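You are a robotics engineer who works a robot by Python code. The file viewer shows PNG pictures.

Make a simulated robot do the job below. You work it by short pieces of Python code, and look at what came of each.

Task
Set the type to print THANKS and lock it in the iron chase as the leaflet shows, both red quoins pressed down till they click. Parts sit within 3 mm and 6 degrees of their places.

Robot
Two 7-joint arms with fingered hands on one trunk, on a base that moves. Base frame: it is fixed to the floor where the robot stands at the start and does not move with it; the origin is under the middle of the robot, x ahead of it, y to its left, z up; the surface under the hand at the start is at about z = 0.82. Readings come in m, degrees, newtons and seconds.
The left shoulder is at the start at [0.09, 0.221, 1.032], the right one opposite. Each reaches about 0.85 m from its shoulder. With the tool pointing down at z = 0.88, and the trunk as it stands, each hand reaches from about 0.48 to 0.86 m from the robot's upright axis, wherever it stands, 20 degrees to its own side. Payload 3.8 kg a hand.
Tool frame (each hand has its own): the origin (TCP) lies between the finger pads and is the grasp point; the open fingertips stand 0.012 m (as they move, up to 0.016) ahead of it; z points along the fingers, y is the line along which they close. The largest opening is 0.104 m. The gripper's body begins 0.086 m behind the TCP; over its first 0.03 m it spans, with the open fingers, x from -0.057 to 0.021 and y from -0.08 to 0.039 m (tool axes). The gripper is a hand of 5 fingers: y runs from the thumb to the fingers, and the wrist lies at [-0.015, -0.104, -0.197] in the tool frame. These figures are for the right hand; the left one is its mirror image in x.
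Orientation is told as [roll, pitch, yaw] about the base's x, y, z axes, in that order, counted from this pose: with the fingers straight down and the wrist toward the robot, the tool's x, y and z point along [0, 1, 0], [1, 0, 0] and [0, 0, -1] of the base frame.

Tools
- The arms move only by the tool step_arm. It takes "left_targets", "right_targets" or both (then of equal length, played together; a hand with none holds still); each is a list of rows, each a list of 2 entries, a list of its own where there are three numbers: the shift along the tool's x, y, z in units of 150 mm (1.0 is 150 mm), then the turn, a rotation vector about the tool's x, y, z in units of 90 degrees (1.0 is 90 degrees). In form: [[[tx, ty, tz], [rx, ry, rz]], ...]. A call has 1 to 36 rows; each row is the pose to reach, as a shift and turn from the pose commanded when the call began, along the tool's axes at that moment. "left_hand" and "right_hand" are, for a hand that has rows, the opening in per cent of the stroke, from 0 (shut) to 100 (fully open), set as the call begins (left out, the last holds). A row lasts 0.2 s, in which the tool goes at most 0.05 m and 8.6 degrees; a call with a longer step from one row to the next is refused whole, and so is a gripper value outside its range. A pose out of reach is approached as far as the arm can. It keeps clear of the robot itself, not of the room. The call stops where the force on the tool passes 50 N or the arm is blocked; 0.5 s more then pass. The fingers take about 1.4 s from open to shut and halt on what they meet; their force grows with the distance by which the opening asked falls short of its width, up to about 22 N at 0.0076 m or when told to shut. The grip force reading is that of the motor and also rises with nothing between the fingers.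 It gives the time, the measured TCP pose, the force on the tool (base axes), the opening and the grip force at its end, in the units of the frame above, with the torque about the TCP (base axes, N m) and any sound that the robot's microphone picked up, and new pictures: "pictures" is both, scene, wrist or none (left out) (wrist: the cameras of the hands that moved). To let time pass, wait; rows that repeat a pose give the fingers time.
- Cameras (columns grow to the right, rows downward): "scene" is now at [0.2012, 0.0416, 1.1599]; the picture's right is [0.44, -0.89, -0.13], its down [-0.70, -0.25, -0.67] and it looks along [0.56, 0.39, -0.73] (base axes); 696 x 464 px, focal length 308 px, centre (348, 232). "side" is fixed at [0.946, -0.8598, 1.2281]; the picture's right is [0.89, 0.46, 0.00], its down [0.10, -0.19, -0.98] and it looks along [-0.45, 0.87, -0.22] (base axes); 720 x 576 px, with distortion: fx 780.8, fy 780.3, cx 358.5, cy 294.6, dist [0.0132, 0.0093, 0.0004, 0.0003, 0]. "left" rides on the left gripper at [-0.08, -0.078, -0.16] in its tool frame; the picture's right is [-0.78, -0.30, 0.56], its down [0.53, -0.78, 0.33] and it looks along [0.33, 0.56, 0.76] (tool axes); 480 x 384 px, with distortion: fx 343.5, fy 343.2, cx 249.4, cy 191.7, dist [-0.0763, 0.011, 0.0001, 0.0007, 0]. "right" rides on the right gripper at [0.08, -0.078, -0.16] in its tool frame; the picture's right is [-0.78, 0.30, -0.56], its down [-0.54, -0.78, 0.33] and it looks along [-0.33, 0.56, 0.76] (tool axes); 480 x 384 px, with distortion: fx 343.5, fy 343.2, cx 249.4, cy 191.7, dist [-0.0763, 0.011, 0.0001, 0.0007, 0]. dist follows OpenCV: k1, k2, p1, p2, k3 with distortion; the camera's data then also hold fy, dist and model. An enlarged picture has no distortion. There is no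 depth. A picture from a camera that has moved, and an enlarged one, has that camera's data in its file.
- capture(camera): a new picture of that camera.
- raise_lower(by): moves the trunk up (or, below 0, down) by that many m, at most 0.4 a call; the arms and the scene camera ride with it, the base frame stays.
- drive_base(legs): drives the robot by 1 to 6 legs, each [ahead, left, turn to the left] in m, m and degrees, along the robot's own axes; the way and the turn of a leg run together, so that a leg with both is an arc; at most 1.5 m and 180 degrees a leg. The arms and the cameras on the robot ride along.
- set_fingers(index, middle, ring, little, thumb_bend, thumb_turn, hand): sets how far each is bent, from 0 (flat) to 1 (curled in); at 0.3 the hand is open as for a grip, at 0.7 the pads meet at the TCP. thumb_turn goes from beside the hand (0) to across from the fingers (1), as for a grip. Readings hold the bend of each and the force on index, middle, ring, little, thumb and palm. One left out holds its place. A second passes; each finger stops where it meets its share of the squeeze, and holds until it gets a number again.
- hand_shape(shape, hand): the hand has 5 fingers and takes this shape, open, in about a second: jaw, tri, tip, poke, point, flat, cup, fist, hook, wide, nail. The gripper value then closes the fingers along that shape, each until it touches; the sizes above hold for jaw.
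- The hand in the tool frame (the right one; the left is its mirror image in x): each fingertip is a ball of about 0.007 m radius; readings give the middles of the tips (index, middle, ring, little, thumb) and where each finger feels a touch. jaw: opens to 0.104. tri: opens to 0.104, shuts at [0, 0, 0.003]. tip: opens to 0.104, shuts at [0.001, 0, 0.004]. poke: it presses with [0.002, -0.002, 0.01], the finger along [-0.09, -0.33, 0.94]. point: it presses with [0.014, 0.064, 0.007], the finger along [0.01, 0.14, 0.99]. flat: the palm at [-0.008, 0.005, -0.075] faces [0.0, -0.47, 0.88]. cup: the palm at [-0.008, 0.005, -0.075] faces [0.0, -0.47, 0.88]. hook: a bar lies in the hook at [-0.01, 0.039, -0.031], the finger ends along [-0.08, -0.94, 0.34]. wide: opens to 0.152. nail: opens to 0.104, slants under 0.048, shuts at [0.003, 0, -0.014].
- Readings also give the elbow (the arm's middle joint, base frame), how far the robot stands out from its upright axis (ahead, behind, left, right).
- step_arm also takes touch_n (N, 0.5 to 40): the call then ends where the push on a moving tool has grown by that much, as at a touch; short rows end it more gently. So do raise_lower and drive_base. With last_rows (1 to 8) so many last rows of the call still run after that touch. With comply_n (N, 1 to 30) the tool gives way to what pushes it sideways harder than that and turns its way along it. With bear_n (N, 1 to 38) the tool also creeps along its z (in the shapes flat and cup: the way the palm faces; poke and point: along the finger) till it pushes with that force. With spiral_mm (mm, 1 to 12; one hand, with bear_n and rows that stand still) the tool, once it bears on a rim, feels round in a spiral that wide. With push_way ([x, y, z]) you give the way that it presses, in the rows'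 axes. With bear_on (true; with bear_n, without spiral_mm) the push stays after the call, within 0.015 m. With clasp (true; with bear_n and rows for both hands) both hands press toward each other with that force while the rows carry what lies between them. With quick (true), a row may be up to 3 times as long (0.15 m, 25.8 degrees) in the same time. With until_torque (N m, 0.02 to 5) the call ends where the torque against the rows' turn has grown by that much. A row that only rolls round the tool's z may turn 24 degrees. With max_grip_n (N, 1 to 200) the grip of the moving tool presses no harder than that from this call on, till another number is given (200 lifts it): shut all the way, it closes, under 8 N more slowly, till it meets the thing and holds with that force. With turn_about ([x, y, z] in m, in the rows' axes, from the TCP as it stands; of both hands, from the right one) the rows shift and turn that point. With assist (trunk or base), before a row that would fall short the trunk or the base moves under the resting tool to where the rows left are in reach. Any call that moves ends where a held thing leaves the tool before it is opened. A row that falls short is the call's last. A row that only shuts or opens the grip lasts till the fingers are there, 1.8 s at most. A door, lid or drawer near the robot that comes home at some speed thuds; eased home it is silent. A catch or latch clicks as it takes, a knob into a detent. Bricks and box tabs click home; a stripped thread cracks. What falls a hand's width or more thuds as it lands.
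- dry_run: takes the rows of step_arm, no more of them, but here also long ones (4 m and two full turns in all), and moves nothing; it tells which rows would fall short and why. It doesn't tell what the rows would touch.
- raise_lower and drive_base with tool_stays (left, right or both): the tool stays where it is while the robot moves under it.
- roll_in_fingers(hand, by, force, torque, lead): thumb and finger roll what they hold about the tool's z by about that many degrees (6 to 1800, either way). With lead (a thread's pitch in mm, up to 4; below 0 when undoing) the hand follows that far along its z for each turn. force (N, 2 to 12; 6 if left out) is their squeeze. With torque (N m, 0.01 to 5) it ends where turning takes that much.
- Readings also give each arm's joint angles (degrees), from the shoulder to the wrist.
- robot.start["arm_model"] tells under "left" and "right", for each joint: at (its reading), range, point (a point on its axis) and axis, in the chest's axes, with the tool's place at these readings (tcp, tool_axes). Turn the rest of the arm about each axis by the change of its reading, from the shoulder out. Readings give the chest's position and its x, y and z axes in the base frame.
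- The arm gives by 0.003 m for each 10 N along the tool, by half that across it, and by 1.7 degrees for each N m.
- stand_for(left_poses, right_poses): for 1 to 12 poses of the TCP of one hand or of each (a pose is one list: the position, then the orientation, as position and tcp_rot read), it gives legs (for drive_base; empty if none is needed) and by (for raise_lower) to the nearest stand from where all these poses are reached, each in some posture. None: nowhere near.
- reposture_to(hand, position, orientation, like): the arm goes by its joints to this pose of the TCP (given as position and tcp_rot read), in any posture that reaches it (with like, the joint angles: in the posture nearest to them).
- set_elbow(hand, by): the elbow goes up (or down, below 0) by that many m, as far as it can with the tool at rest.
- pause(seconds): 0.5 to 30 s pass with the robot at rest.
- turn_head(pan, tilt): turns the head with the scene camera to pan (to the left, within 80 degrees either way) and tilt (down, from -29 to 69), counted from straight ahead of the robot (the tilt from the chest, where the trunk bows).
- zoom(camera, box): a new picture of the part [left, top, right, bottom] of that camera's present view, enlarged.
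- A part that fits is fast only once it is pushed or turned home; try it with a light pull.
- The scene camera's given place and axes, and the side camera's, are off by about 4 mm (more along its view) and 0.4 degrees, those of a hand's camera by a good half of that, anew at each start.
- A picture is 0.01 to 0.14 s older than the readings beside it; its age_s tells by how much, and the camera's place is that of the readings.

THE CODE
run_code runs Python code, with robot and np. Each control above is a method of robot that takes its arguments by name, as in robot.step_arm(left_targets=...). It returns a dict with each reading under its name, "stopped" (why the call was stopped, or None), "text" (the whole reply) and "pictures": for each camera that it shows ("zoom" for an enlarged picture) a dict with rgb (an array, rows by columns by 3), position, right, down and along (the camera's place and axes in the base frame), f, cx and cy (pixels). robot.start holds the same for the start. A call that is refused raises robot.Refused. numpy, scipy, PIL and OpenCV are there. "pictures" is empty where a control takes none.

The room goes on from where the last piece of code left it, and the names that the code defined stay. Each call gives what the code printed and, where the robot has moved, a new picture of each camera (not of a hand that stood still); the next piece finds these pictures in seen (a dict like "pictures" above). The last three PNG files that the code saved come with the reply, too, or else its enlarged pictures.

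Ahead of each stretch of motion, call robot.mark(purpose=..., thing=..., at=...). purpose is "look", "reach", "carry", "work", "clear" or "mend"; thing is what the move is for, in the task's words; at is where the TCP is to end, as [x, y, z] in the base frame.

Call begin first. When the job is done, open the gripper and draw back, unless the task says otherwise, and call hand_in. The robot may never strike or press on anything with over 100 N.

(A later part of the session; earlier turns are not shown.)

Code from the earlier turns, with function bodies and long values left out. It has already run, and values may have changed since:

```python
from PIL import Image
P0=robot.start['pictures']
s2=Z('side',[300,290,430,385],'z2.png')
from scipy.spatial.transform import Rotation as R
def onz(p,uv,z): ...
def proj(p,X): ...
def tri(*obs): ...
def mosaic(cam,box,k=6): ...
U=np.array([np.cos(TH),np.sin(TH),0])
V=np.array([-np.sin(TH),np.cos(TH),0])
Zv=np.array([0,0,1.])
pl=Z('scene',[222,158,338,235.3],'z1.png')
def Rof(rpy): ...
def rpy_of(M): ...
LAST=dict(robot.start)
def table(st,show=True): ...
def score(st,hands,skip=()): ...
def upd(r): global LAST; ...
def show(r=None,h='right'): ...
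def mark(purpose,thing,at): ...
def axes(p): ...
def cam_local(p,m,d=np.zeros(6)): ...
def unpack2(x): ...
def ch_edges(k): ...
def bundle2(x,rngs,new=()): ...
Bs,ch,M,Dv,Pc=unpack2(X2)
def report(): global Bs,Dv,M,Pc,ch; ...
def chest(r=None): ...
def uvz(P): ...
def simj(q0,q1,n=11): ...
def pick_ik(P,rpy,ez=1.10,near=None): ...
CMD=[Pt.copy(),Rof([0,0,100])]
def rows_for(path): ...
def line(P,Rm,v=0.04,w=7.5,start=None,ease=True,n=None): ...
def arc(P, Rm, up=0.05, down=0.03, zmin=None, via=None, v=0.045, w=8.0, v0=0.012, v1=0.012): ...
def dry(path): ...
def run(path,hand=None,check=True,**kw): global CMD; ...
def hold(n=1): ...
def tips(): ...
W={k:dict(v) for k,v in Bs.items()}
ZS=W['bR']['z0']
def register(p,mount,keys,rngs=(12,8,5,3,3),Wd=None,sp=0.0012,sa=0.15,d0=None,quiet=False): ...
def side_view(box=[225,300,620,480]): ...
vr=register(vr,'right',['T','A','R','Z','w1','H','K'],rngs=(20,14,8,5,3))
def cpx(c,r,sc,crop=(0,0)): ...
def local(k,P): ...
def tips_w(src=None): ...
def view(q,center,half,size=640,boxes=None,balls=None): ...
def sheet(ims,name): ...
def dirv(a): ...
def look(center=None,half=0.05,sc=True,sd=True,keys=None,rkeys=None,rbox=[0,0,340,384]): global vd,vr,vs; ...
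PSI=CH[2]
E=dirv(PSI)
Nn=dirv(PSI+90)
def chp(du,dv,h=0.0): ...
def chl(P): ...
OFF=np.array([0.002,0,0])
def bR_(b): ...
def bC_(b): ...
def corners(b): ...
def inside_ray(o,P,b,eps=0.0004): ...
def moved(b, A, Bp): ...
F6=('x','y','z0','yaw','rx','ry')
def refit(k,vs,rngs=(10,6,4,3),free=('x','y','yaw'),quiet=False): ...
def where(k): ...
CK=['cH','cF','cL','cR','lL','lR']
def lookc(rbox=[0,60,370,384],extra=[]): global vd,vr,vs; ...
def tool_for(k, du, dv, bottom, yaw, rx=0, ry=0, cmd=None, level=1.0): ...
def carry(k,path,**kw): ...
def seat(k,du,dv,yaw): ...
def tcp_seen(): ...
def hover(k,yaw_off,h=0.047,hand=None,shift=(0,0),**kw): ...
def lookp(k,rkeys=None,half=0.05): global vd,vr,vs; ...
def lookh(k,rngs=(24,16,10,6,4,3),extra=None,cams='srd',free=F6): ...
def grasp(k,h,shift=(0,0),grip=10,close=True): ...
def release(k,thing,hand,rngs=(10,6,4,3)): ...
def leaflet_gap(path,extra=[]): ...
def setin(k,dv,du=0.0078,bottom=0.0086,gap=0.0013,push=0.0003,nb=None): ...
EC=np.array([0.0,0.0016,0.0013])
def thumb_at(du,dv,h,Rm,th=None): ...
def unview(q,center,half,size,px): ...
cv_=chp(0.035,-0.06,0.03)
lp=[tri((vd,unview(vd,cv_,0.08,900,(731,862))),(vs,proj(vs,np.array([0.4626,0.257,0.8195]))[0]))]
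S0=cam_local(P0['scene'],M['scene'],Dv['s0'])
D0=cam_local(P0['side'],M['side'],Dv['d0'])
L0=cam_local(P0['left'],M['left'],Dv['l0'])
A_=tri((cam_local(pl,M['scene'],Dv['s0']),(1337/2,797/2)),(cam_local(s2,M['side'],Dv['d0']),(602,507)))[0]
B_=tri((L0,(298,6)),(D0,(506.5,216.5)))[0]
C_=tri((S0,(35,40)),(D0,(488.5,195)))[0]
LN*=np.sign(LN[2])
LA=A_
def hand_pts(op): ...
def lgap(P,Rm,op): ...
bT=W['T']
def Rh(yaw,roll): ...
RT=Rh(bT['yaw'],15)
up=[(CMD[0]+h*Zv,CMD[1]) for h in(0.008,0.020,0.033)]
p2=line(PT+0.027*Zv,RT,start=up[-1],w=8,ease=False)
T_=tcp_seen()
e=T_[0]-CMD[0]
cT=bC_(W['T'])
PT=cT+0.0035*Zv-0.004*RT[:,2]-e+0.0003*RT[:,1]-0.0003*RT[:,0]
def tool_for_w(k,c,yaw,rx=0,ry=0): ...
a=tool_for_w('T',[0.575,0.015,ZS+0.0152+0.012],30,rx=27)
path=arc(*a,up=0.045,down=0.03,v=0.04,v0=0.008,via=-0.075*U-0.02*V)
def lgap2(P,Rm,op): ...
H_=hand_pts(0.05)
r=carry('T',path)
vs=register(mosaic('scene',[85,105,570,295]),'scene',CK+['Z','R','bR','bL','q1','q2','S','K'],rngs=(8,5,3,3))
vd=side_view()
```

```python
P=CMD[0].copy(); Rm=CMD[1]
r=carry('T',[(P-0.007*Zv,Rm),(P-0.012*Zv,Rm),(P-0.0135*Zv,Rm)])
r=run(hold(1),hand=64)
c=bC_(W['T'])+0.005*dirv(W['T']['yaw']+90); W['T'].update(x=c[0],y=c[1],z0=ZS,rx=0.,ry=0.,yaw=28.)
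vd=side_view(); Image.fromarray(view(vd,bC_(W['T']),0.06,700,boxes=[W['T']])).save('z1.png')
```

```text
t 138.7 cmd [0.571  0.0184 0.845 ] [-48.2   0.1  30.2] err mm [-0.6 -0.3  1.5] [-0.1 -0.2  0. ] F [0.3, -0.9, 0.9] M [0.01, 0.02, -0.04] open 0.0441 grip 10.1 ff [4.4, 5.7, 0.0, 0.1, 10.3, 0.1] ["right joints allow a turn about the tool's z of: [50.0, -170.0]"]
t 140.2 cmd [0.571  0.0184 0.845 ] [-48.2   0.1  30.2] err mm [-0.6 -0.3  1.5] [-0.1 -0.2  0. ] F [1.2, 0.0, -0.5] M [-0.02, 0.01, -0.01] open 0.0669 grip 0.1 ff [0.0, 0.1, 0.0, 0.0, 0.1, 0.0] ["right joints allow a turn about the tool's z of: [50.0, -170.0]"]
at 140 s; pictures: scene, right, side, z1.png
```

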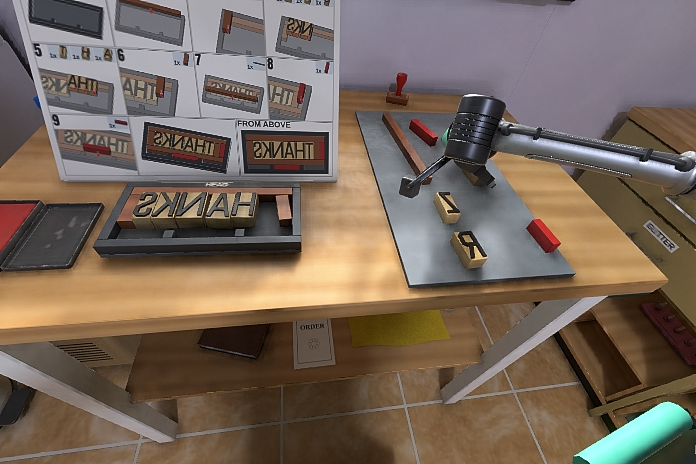

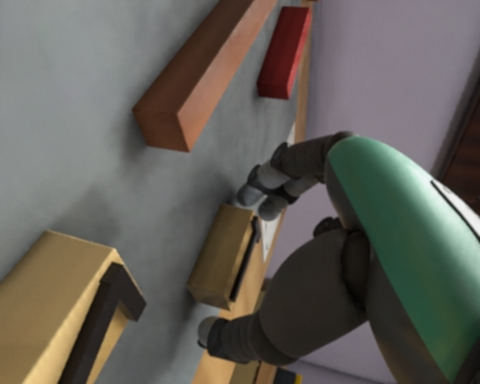

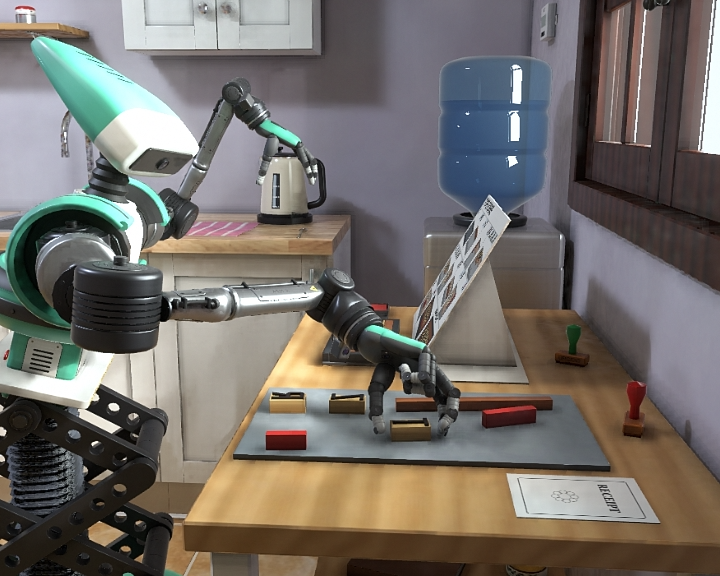

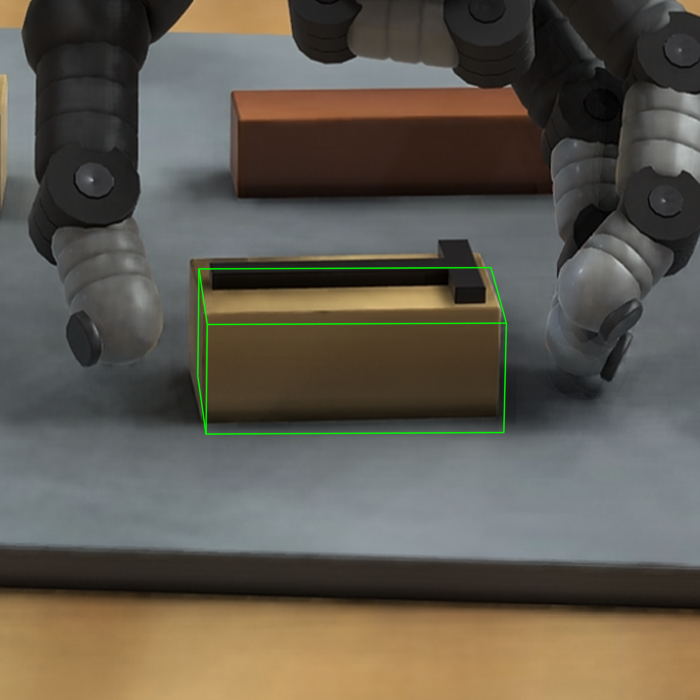

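```python
cc_=bC_(W['T'])
a=[onz(vd,unview(vd,cc_,0.06,700,p_),ZS+0.0198) for p_ in[(204,312),(501,305),(191,259)]]
c=(a[1]+a[2])/2; W['T'].update(x=c[0],y=c[1],yaw=np.degrees(np.arctan2(*(a[1]-a[0])[[1,0]])))
vr=register(mosaic('right',[0,0,370,384],k=4),'right',['Z','bL','q2'],rngs=(24,16,10,6,4,3)); vr['k']=2
refit('T',[vd,vr],rngs=(10,6,4,3)); print(W['T'])
b=W['T']; P=np.array([b['x'],b['y'],ZS+0.0212])+0.0008*dirv(b['yaw'])-np.array([0.0012,0.0002,0])
path=line(P,Rof([0,0,b['yaw']]),w=8.3,ease=False)
path=[(p+0.003*Zv*np.sin(np.pi*(i+1)/len(path)),q) for i,(p,q) in enumerate(path)]
r=run(path)
lookp('T')
```

```text
reg right [ 0.2  1.7 -0.7] [ 0.02 -0.06  0.02] n 126 med 0.45
T shift [-0.07 -0.46 -0.31] [(69, 0.5), (59, 1.66)]
{'rx': 0.0, 'ry': 0.0, 'x': np.float64(0.5698832365153073), 'y': np.float64(0.02059611750276101), 'yaw': np.float64(30.51603068463527), 'L': np.float64(0.05060898389531897), 'W': np.float64(0.024985227291008383), 'z0': np.float64(0.8266546289252283), 'h': np.float64(0.019796228291969205)}
t 142.5 cmd [0.5694 0.0208 0.8479] [ 0.   0.  30.5] err mm [-0.9 -0.6  0.5] [-0.2 -0.1 -0. ] F [0.7, 0.2, -1.2] M [0.01, -0.01, 0.03] open 0.067 grip 0.0 ff [0.0, 0.0, 0.1, 0.1, 0.0, 0.0] ["right joints allow a turn about the tool's z of: [170.0, -170.0]"]
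reg scene [-0.1  0.9 -0. ] [-0.03  0.   -0.04] n 863 med 0.44
reg right [1.4 0.7 0.5] [ 0.16 -0.14  0.  ] n 211 med 0.53
T shift [-0.01 -0.16 -0.54] [(59, 0.35), (62, 1.08), (69, 0.32)]
seen-cmd [0.9 0.6 1.3] [-0.02 -0.24 -0.01] tcp in part [ 0.9  0.6 22.5]
at 143 s; pictures: scene, right, side, z0.png
```

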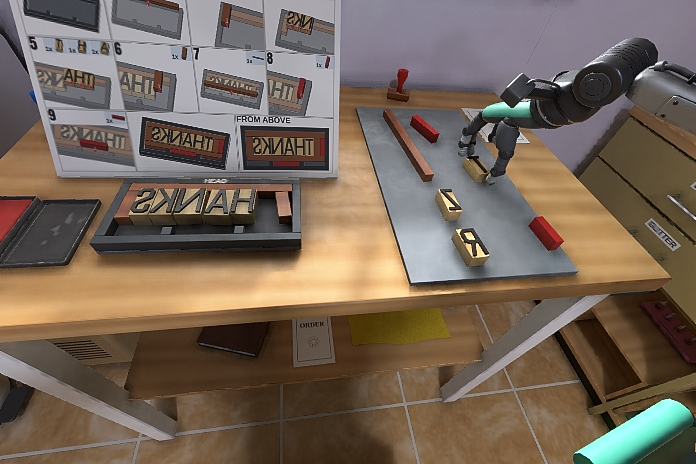

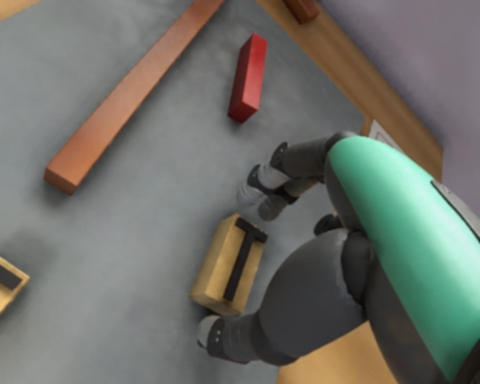

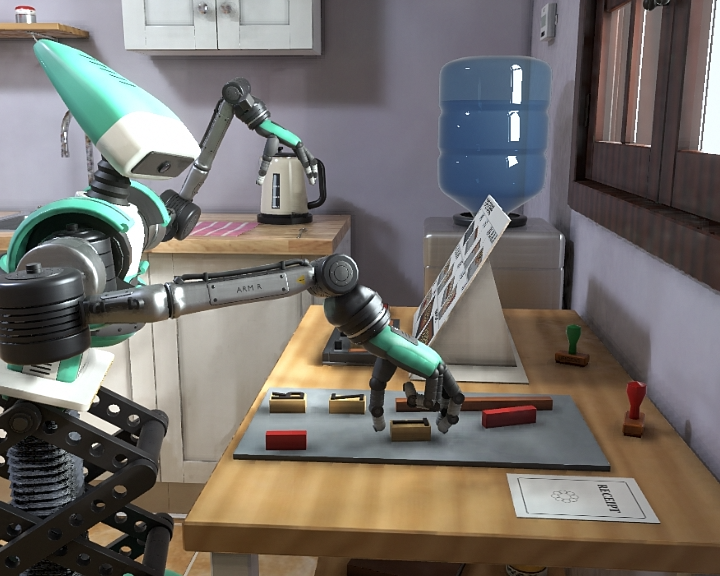

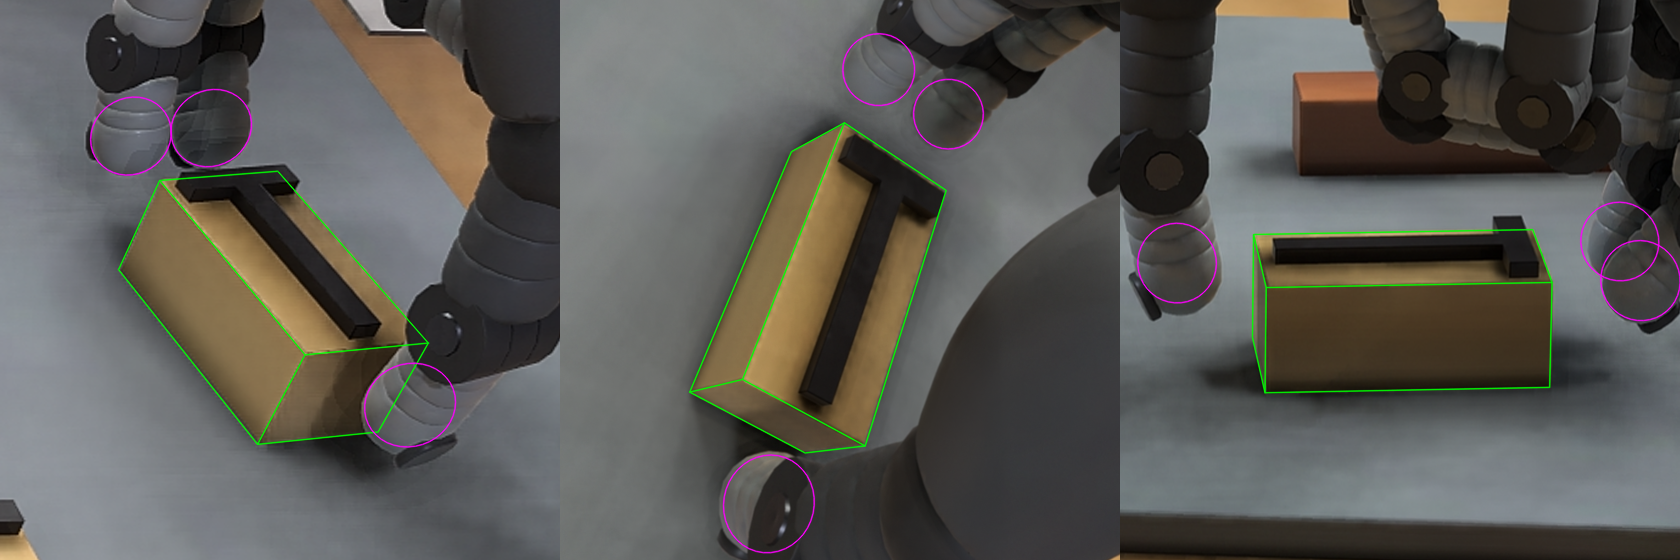

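```python
for k in('w2','H','A','N','K','S','w1','bR'): refit(k,[vs,vd],rngs=(5,4,3),quiet=True); where(k)
r=run(hold(2),hand=0,max_grip_n=10)
if min(r['right_finger forces'][4],sum(r['right_finger forces'][:2]))<5: r=run(hold(1))
assert 0.042<r['right_opening']<0.054
a=tool_for('T',0.0058,-0.0795,0.027,0)
mark('mend','type T',tool_for('T',0.0078,-0.0662,0.008,0)[0])
path=arc(*a,up=0.05,down=0.02,v=0.045,v0=0.008,via=-0.04*U); print('gap',min(lgap2(*p,0.05) for p in path)); assert min(lgap2(*p,0.05) for p in path)>0.012
r=carry('T',path)
PLACED=['bR','w1','S','K','N','A','H']
lookh('T')
```

```text
w2: du 6.7 dv -99.7 yaw 7.3 rx 0.0 ry 0.0 | u -19.6..32.9 v -111.7..-87.7 bottom 0.0..0.0
H: du 6.8 dv -46.0 yaw -1.8 rx 0.0 ry 0.0 | u -19.0..32.6 v -61.7..-30.3 bottom 0.0..0.0
A: du 5.5 dv -14.0 yaw -2.2 rx 0.0 ry 0.0 | u -20.4..31.4 v -30.9..3.0 bottom 0.0..0.0
N: du 7.6 dv 24.0 yaw 0.8 rx 0.0 ry 0.0 | u -17.9..33.1 v 6.6..41.3 bottom 0.0..0.0
K: du 7.4 dv 58.2 yaw 0.7 rx 0.0 ry 0.0 | u -18.1..32.9 v 43.9..72.4 bottom 0.0..0.0
S: du 7.4 dv 82.8 yaw -0.6 rx 0.0 ry 0.0 | u -18.1..32.8 v 71.2..94.4 bottom 0.0..0.0
w1: du 7.1 dv 103.6 yaw 0.0 rx 0.0 ry 0.0 | u -18.1..32.4 v 94.8..112.5 bottom 0.0..0.0
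bR: du 41.2 dv 0.1 yaw -90.0 rx 0.0 ry 0.0 | u 33.3..49.0 v -111.9..112.1 bottom 0.0..0.0
t 144.4 cmd [0.5694 0.0208 0.8479] [ 0.   0.  30.5] err mm [-0.8 -0.7  0.4] [-0.2 -0.1 -0. ] F [-0.3, -0.4, 0.2] M [-0.01, 0.0, -0.03] open 0.0447 grip 10.5 ff [5.1, 5.1, 0.0, 0.0, 10.2, 0.0] ["right joints allow a turn about the tool's z of: [170.0, -170.0]"]
gap 0.05312318704311817
t 148.0 cmd [0.3495 0.3218 0.8747] [ 0.   0.  22.2] err mm [0.8 1.  1.6] [ 0.2 -0.   0.2] F [-1.2, -0.1, -0.5] M [0.02, 0.01, 0.0] open 0.0438 grip 10.4 ff [5.2, 4.3, 0.1, 0.1, 9.5, 0.0] ["right joints allow a turn about the tool's z of: [120.0, -230.0]"]
reg scene [-0.6  0.7 -0.6] [ 0.01 -0.09 -0.02] n 609 med 0.44
reg right [0.6 2.7 0.8] [-0.1  -0.12  0.08] n 289 med 0.74
T shift [-0.07  1.08 -0.71 -0.19  0.05  0.69] [(62, 0.45), (54, 0.51), (62, 0.35)]
T: du 6.1 dv -78.5 yaw -0.2 rx 0.1 ry 0.7 | u -19.3..31.6 v -91.1..-65.9 bottom 26.0..26.6
seen-cmd [1.9 3.6 2.7] tcp in chase [  8.5 -76.6  50.9]
at 148 s; pictures: scene, right, side, z0.png
```

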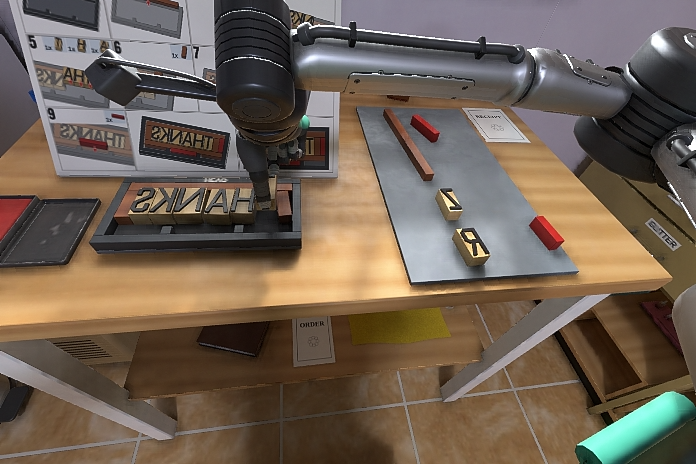

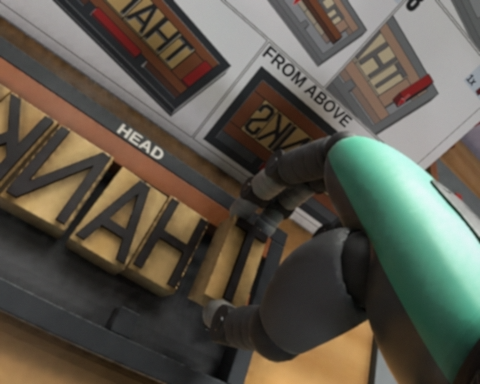

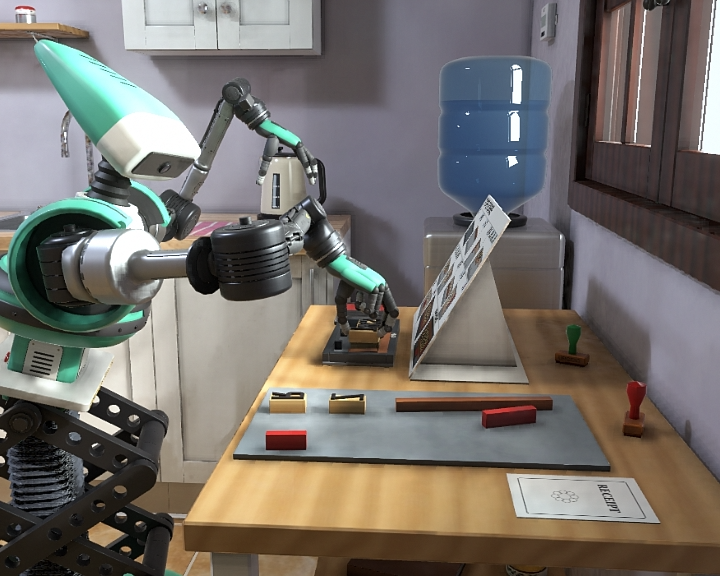

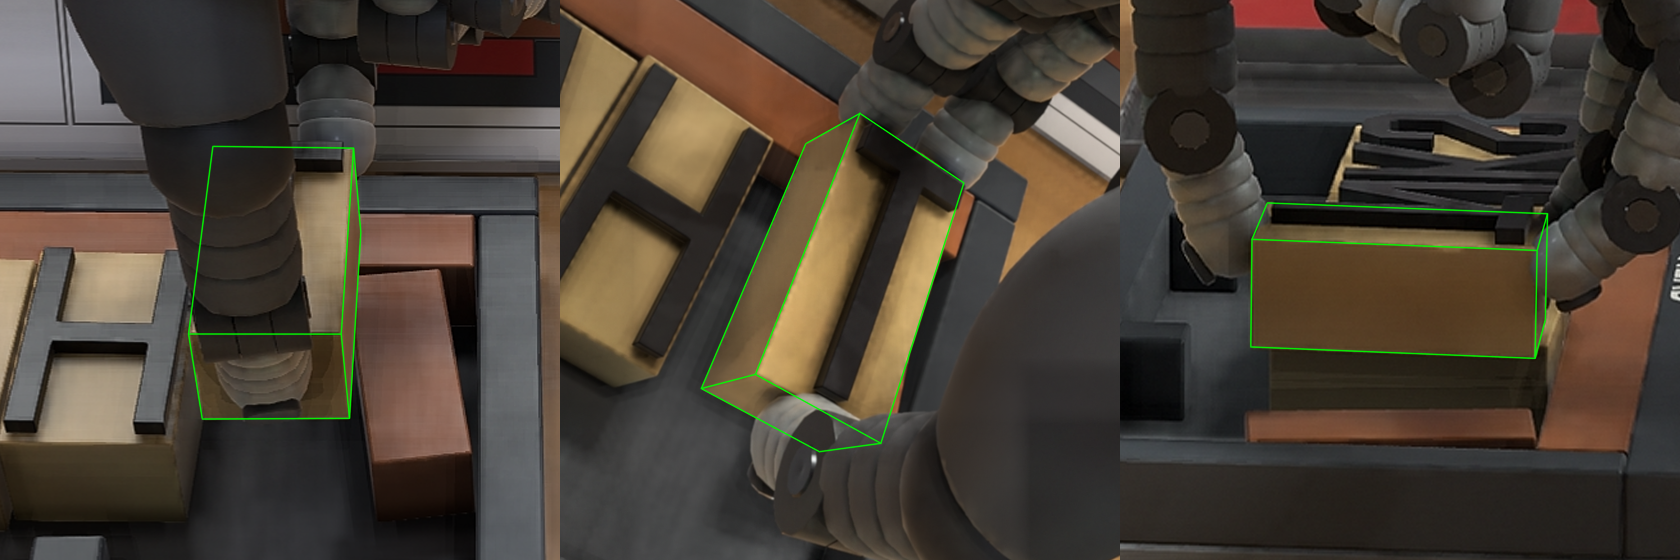

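```python
wp=[(6.0,-77,21),(6.0,-75.5,17.2),(6.2,-73.3,17),(6.4,-71.5,16.5),(6.6,-70.5,12),(7.0,-68.6,9.5),(7.4,-67,8.6),(7.7,-65.4,8.4),(7.7,-65.4,8.4),(7.7,-66.2,8.1)]
r=carry('T',[tool_for('T',a/1000,b/1000,c/1000,0) for a,b,c in wp])
seat('H',0.0073,-0.0386,0); seat('A',0.006,-0.0073,0); seat('N',0.0076,0.026,0)
lookh('T',rngs=(8,6,4,3),extra=['bR','w1','S','K'])
for k in('H','A','N'): refit(k,[vs,vr],rngs=(8,6,4,3)); where(k)
```

```text
t 150.1 cmd [0.3463 0.3338 0.8565] [-0.1 -0.7 22.4] err mm [ 0.5 -0.7  1.1] [ 0.1  0.1 -0. ] F [0.0, -0.3, -0.2] M [0.0, 0.03, -0.01] open 0.0438 grip 9.7 ff [4.9, 5.0, 0.0, 0.1, 9.9, 0.0] ["right joints allow a turn about the tool's z of: [100.0, -230.0]"]
reg scene [-0.7  0.8 -0.5] [-0.01 -0.09 -0.04] n 456 med 0.44
reg right [1.  2.2 0.3] [ 0.04 -0.08  0.  ] n 96 med 1.07
T shift [-0.89 -0.46  1.34  0.49  0.29  0.3 ] [(59, 0.57), (37, 0.83), (53, 0.43)]
T: du 6.7 dv -66.3 yaw 0.5 rx 0.3 ry 0.3 | u -18.8..32.2 v -79.1..-53.5 bottom 9.3..9.6
seen-cmd [1.7 1.6 1.6] tcp in chase [  9.1 -66.   31.6]
H shift [-0.04 -0.23  0.88] [(31, 0.6), (44, 0.67)]
H: du 7.2 dv -38.8 yaw 0.9 rx 0.0 ry 0.0 | u -18.4..32.7 v -54.1..-23.5 bottom 0.0..0.0
A shift [-0.42 -0.35  1.  ] [(45, 0.6), (75, 2.02)]
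A: du 5.5 dv -7.5 yaw 1.0 rx 0.0 ry 0.0 | u -20.1..31.1 v -23.9..9.0 bottom 0.0..0.0
N shift [-0.32  0.67  1.2 ] [(48, 0.69), (68, 1.18)]
N: du 7.5 dv 26.7 yaw 1.2 rx 0.0 ry 0.0 | u -18.1..33.2 v 9.2..44.3 bottom 0.0..0.0
at 150 s; pictures: scene, right, side, z0.png
```

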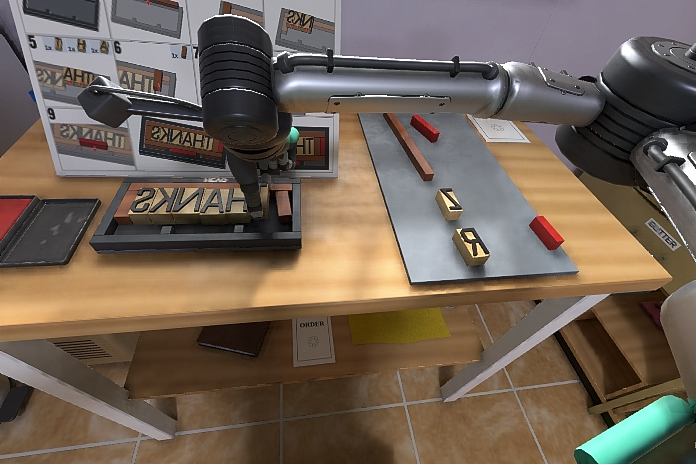

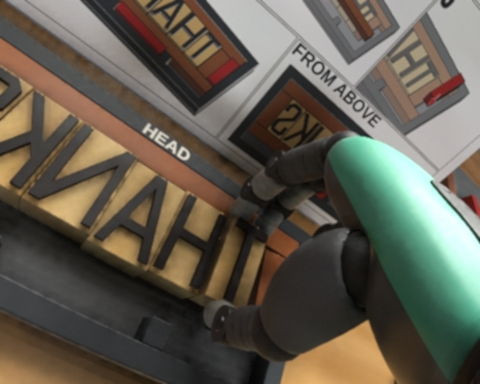

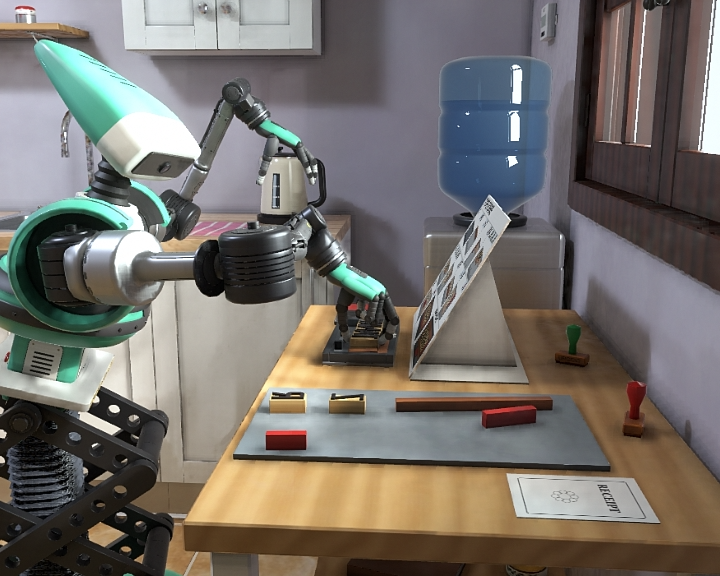

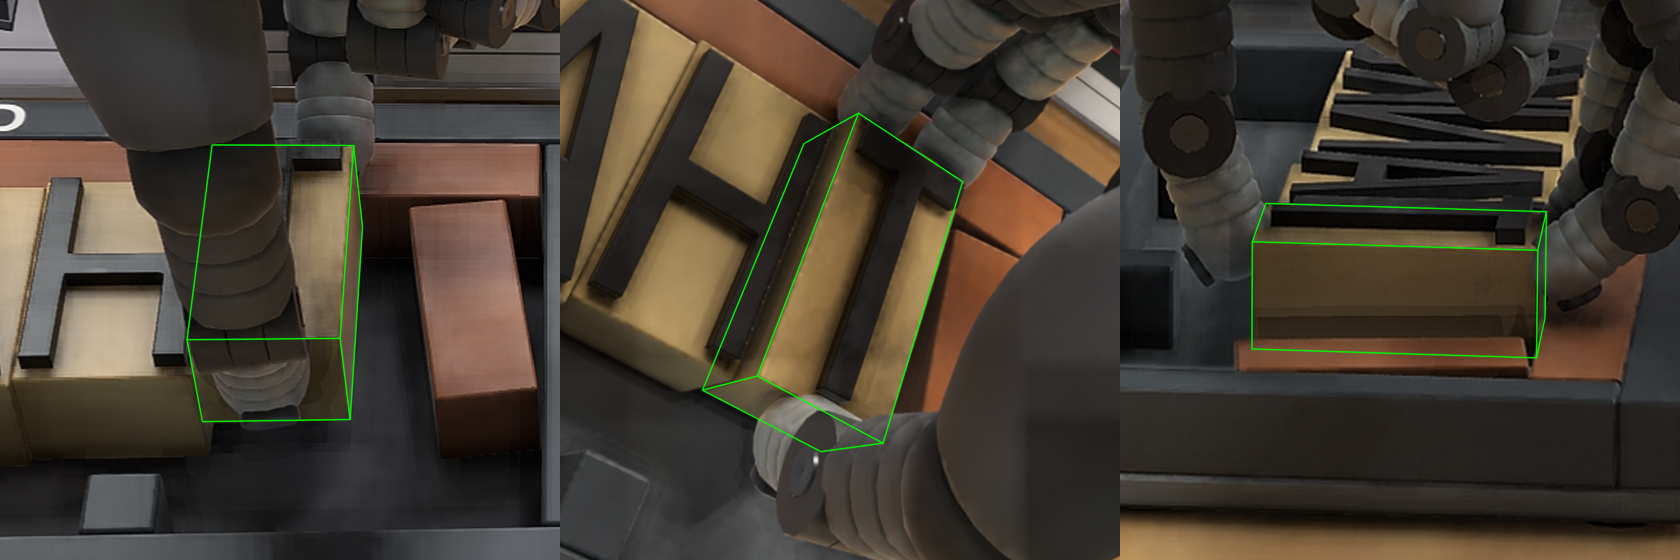

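```python
r=carry('T',line(CMD[0]+0.0008*E-0.0002*Nn-0.0012*Zv,CMD[1],n=1,ease=False))
release('T','type T',57,rngs=(20,14,10,6,4,3))
mark('clear','type T',CMD[0]+0.04*Zv)
P=CMD[0].copy(); Rm=CMD[1]
r=run([(P+0.008*Zv,Rm),(P+0.024*Zv,Rm),(P+0.04*Zv-0.004*Nn,Rm)])
r=upd(robot.hand_shape(shape='poke',hand='right')); print(tips(),r['right_position'])
lookc(extra=['bR','w1','S','K'])
for k in('w2','T','H','A','N'): refit(k,[vs,vr,vd],rngs=(6,4,3),quiet=True); where(k)
T_=tcp_seen(); print('seen-cmd',(T_[0]-CMD[0])*1000)
sheet([view(q,CMD[0]-0.02*Zv,0.06,560,balls=tips_w(T_)[:1],boxes=[W['w2'],W['T']]) for q in(vs,vr,vd)],'z0.png')
```

```text
t 150.7 cmd [0.3471 0.3339 0.8553] [-0.1 -0.7 22.4] err mm [-0.6 -0.5  1.5] [ 0.1  0.1 -0. ] F [0.4, -1.3, 0.0] M [-0.01, -0.01, 0.04] open 0.0438 grip 9.7 ff [4.9, 5.0, 0.1, 0.1, 9.9, 0.0] ["right joints allow a turn about the tool's z of: [100.0, -230.0]"]
t 152.2 cmd [0.3471 0.3339 0.8553] [-0.1 -0.7 22.4] err mm [-0.8 -0.4  1.6] [ 0.1  0.1 -0. ] F [-0.5, -0.5, -0.4] M [-0.03, 0.03, -0.01] open 0.0595 grip 0.1 ff [0.0, 0.0, 0.0, 0.0, 0.0, 0.0] ["right joints allow a turn about the tool's z of: [100.0, -230.0]"]
reg scene [-0.6  0.7 -0.5] [ 0.01 -0.09 -0.03] n 565 med 0.49
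reg right [0.  1.7 0.5] [ 0.02 -0.    0.09] n 263 med 0.97
T shift [ 0.27 -0.53 -0.11] [(59, 0.38), (38, 2.73), (36, 0.76)]
T: du 7.6 dv -67.1 yaw 0.4 rx 0.0 ry 0.0 | u -17.8..32.9 v -79.8..-54.4 bottom 0.0..0.0
t 153.3 cmd [0.3486 0.3301 0.8953] [-0.1 -0.7 22.4] err mm [-0.4 -0.1  1.8] [ 0.2  0.2 -0. ] F [0.6, -0.5, -0.3] M [0.01, 0.02, -0.02] open 0.0596 grip 0.1 ff [0.0, 0.0, 0.0, 0.0, 0.1, 0.0] ["right joints allow a turn about the tool's z of: [120.0, -230.0]"]
[[ 0.0006  0.0055  0.0036]
 [-0.009  -0.0035 -0.0416]
 [-0.025  -0.0066 -0.0494]
 [-0.0378 -0.0081 -0.0564]
 [ 0.0119  0.0002 -0.0383]] [0.3484, 0.3303, 0.897]
reg scene [-0.7  0.8 -0.5] [-0.01 -0.1  -0.03] n 447 med 0.43
reg right [ 0.1  1.2 -0.5] [-0.01 -0.02  0.07] n 117 med 0.63
w2: du 6.4 dv -99.8 yaw 7.5 rx 0.0 ry 0.0 | u -19.9..32.7 v -111.9..-87.7 bottom 0.0..0.0
T: du 7.5 dv -67.1 yaw 0.5 rx 0.0 ry 0.0 | u -17.9..32.9 v -79.9..-54.4 bottom 0.0..0.0
H: du 7.0 dv -38.5 yaw 0.5 rx 0.0 ry 0.0 | u -18.5..32.5 v -53.7..-23.4 bottom 0.0..0.0
A: du 5.3 dv -7.9 yaw 0.1 rx 0.0 ry 0.0 | u -20.1..30.6 v -23.9..8.1 bottom 0.0..0.0
N: du 7.3 dv 27.0 yaw 0.9 rx 0.0 ry 0.0 | u -18.2..32.9 v 9.6..44.4 bottom 0.0..0.0
seen-cmd [0.0215 1.5055 1.2355]
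at 155 s; pictures: scene, right, side, z1.png, z0.png
```

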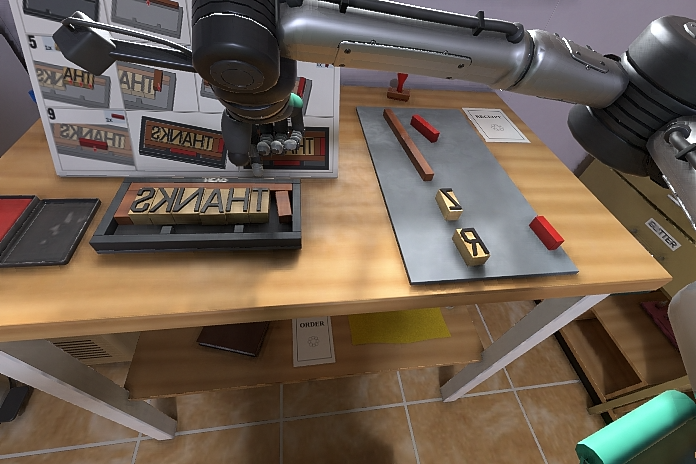

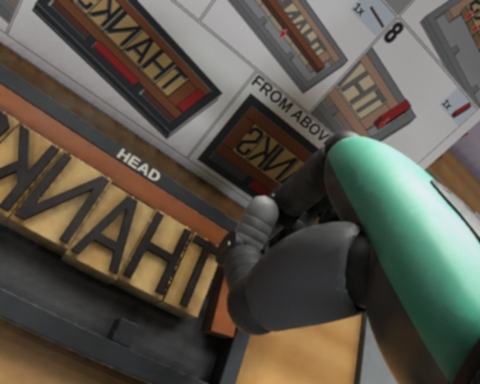

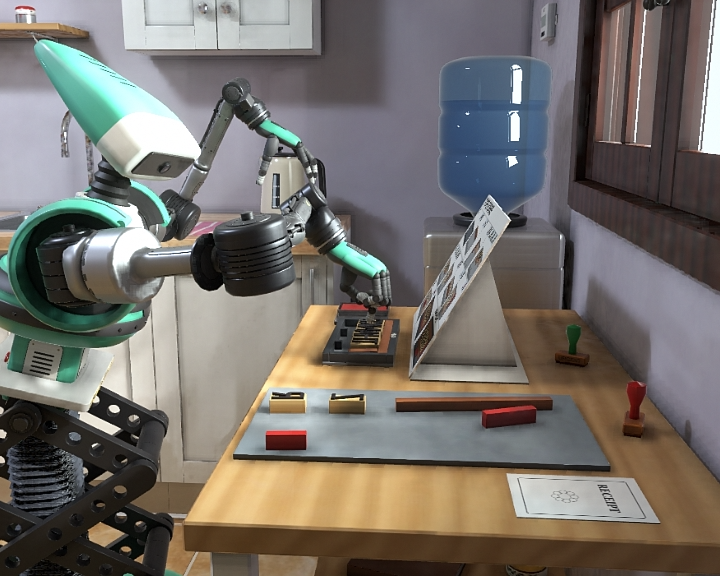

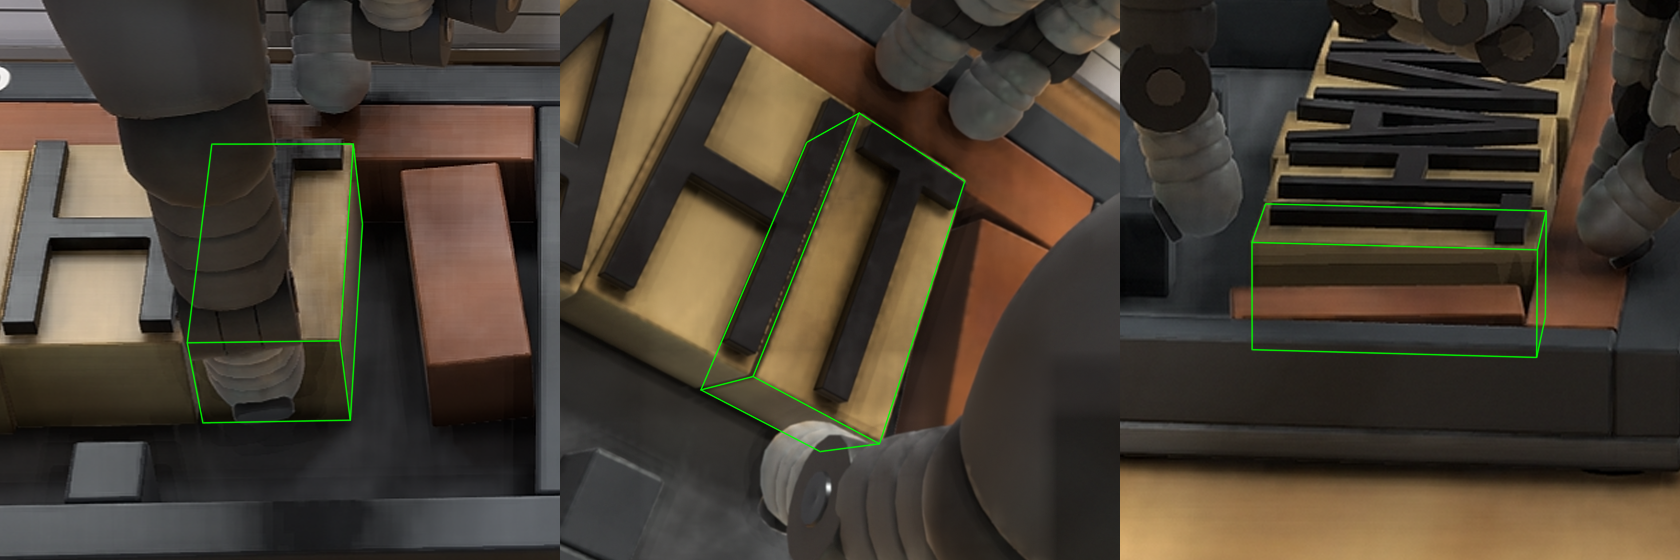

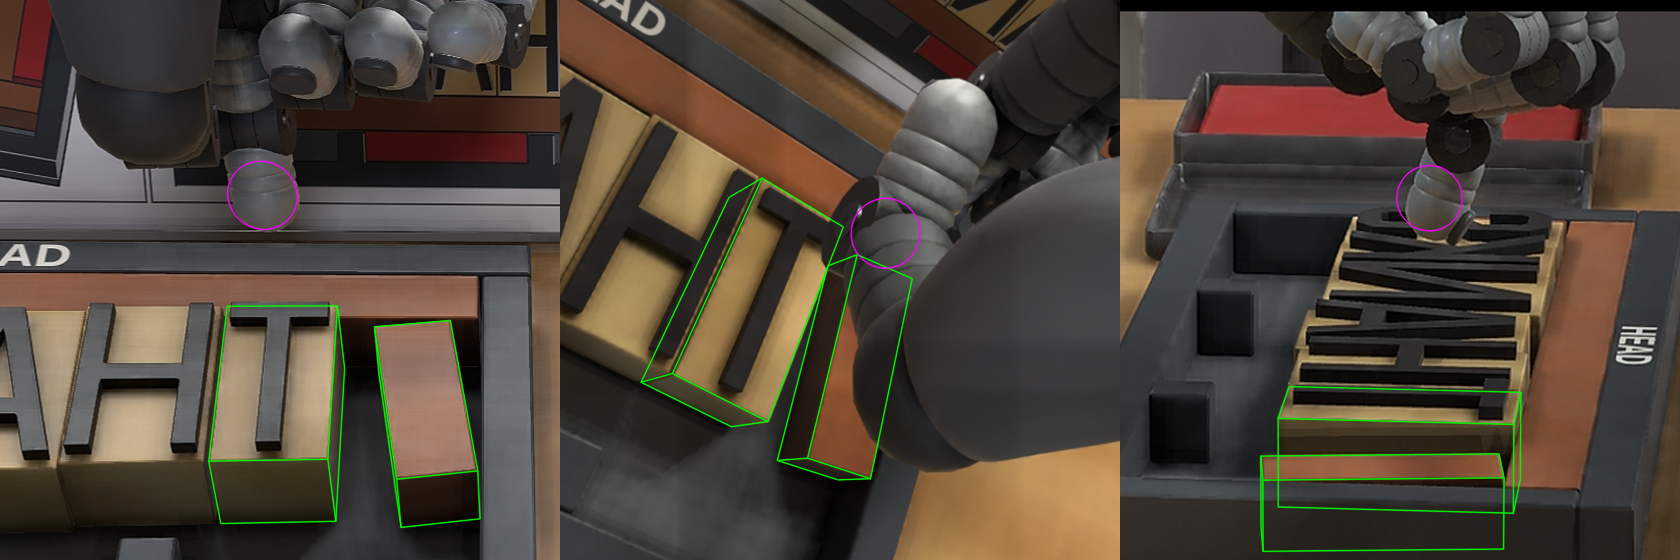

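```python
RV=Rof([0,0,PSI]); IX=np.array([0.0006,0.0062,0.0040])
def tip_at(du,dv,h,Rm=None):
    Rm=RV if Rm is None else Rm
    return chp(du/1000,dv/1000,h/1000)-Rm@IX-EC, Rm
def drag(du,dv,n,f=2.5):
    P=CMD[0].copy(); Rm=CMD[1]; dd=(du*E+dv*Nn)/1000
    r=run([(P,Rm)]+[(P+dd*(i+1)/n,Rm) for i in range(n)],bear_n=f,push_way=[0,0,1]); print(r['right_touch'][0])
    return r
mark('mend','type A',tip_at(-4,-7.7,32)[0])
r=run([tip_at(2,-50,60),tip_at(-6,-20,48),tip_at(-8.5,-8.5,39),tip_at(-8.8,-7.7,34.5),tip_at(-8.8,-7.7,32.3)])
r=drag(4.8,0.3,3)
lookc(extra=['bR','w1','S','K']); seat('A',0.007,-0.0076,0)
for k in('T','H','A','N'): refit(k,[vs,vr,vd],rngs=(10,6,4,3),quiet=True); where(k)
sheet([view(q,bC_(W['A']),0.06,560,boxes=[W['A']]) for q in(vs,vr,vd)],'z0.png')
```

```text
t 156.4 cmd [0.3043 0.3785 0.8615] [ 0.   0.  21.7] err mm [ 0.1 -1.1  2.8] [ 0.1 -0.1  0.2] F [0.3, 0.2, -0.4] M [-0.03, 0.0, -0.01] open 0.0 grip 0.0 ff [0.0, 0.1, 0.0, 0.0, 0.0, 0.1] ["right joints allow a turn about the tool's z of: [100.0, -230.0]"]
t 157.7 cmd [0.3086 0.3806 0.8615] [ 0.   0.  21.7] err mm [-1.  -0.6  1.3] [ 0.1 -0.1  0.2] F [-0.7, 0.0, 3.3] M [0.01, 0.0, -0.01] open 0.0 grip 0.0 ff [2.8, 0.1, 0.0, 0.1, 0.0, 0.1] ["right joints allow a turn about the tool's z of: [110.0, -230.0]"]
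[0.0048, 0.0003, 0.0104]
reg scene [-0.6  0.7 -0.4] [-0.   -0.09 -0.04] n 437 med 0.46
reg right [ 0.4  1.9 -0.3] [-0.17  0.07  0.16] n 266 med 0.58
T: du 7.5 dv -67.1 yaw 0.6 rx 0.0 ry 0.0 | u -17.9..32.9 v -79.9..-54.4 bottom 0.0..0.0
H: du 7.0 dv -38.5 yaw 0.7 rx 0.0 ry 0.0 | u -18.5..32.6 v -53.8..-23.3 bottom 0.0..0.0
A: du 5.6 dv -7.2 yaw 0.7 rx 0.0 ry 0.0 | u -19.9..31.1 v -23.5..9.1 bottom 0.0..0.0
N: du 7.5 dv 26.4 yaw 0.8 rx 0.0 ry 0.0 | u -18.0..33.0 v 9.1..43.7 bottom 0.0..0.0
at 158 s; pictures: scene, right, side, z0.png
```

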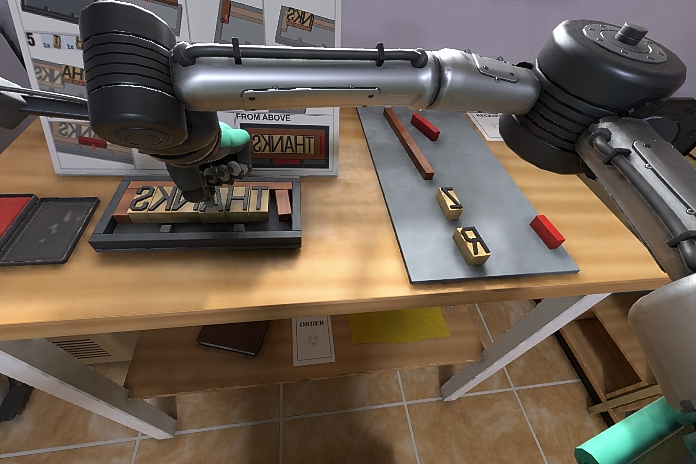

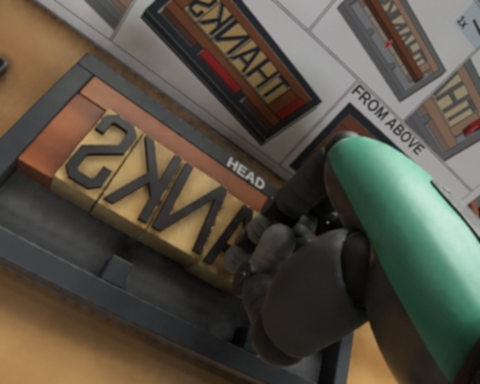

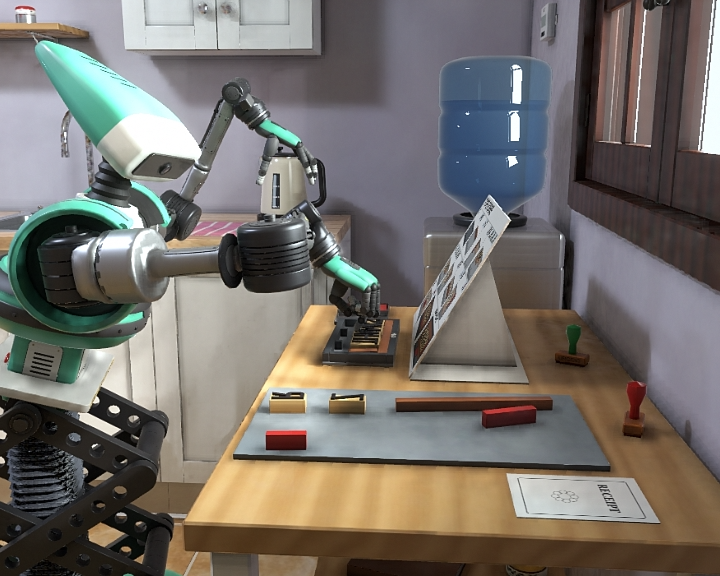

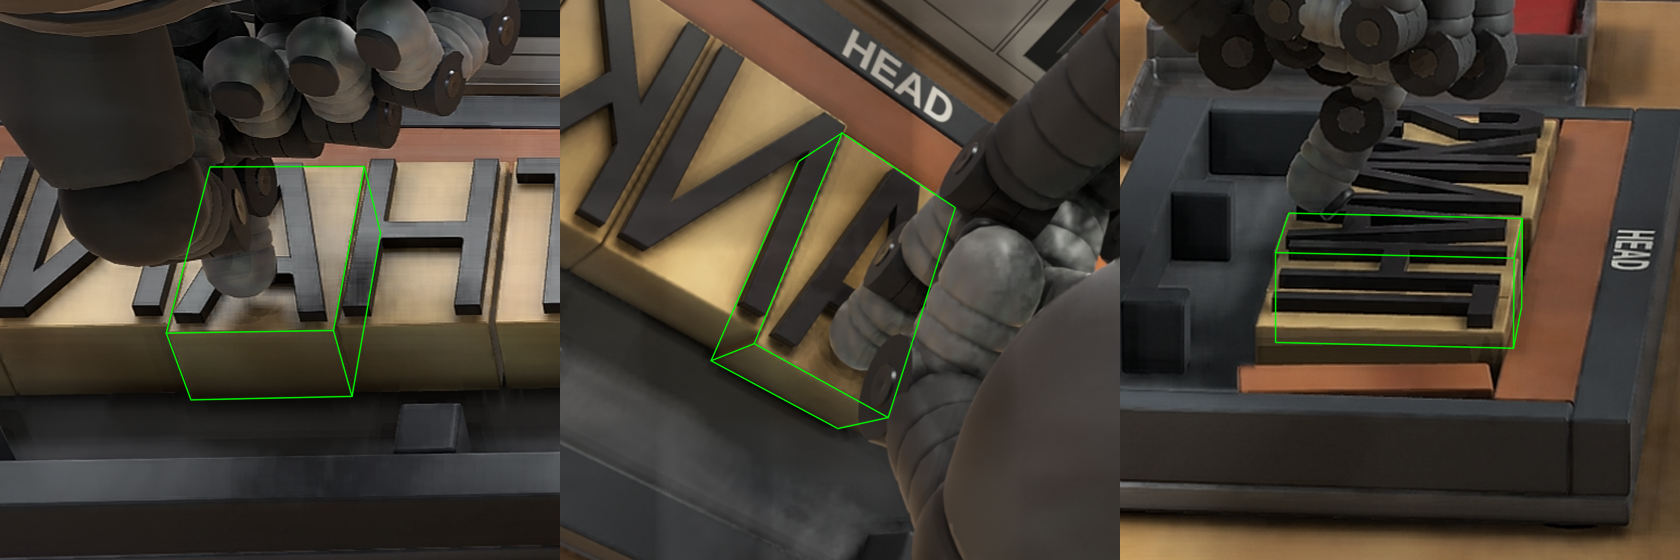

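```python
print(tips()[0],LAST['right_bend'])
P=CMD[0].copy(); r=run([(P+0.0015*E,RV),(P+0.003*E,RV),(P+0.0042*E,RV)]); print(tips()[0],r['right_touch'][0])
lookc(extra=['bR','w1','S','K'])
for k in('H','A','N'): refit(k,[vs,vr,vd],rngs=(10,6,4,3),quiet=True); where(k)
sheet([view(q,bC_(W['A']),0.06,560,boxes=[W['A']]) for q in(vs,vr,vd)],'z0.png')
```

```text
[ 0.0034 -0.0014  0.0013] [0.72, 0.93, 0.95, 0.96, 1.0, 1.0]
t 158.8 cmd [0.3125 0.3821 0.8615] [ 0.   0.  21.7] err mm [-1.  -0.4 -0.3] [ 0.2 -0.   0.2] F [-0.9, 0.2, 2.9] M [0.04, 0.02, 0.01] open 0.0 grip 0.0 ff [3.8, 0.0, 0.0, 0.0, 0.0, 0.0] ["right joints allow a turn about the tool's z of: [120.0, -230.0]"]
[0.002  0.0004 0.0033] [0.0053, 0.0039, 0.0112]
reg scene [-0.7  0.8 -0.4] [-0.01 -0.1  -0.04] n 442 med 0.47
reg right [ 1.   1.  -0.5] [-0.22  0.06  0.15] n 266 med 0.63
H: du 7.2 dv -39.2 yaw -1.0 rx 0.0 ry 0.0 | u -18.4..32.7 v -54.6..-23.8 bottom 0.0..0.0
A: du 7.7 dv -7.3 yaw 0.8 rx 0.0 ry 0.0 | u -17.8..33.3 v -23.6..9.1 bottom 0.0..0.0
N: du 7.6 dv 26.0 yaw 1.5 rx 0.0 ry 0.0 | u -18.1..33.3 v 8.3..43.6 bottom 0.0..0.0
at 159 s; pictures: scene, right, side, z0.png
```

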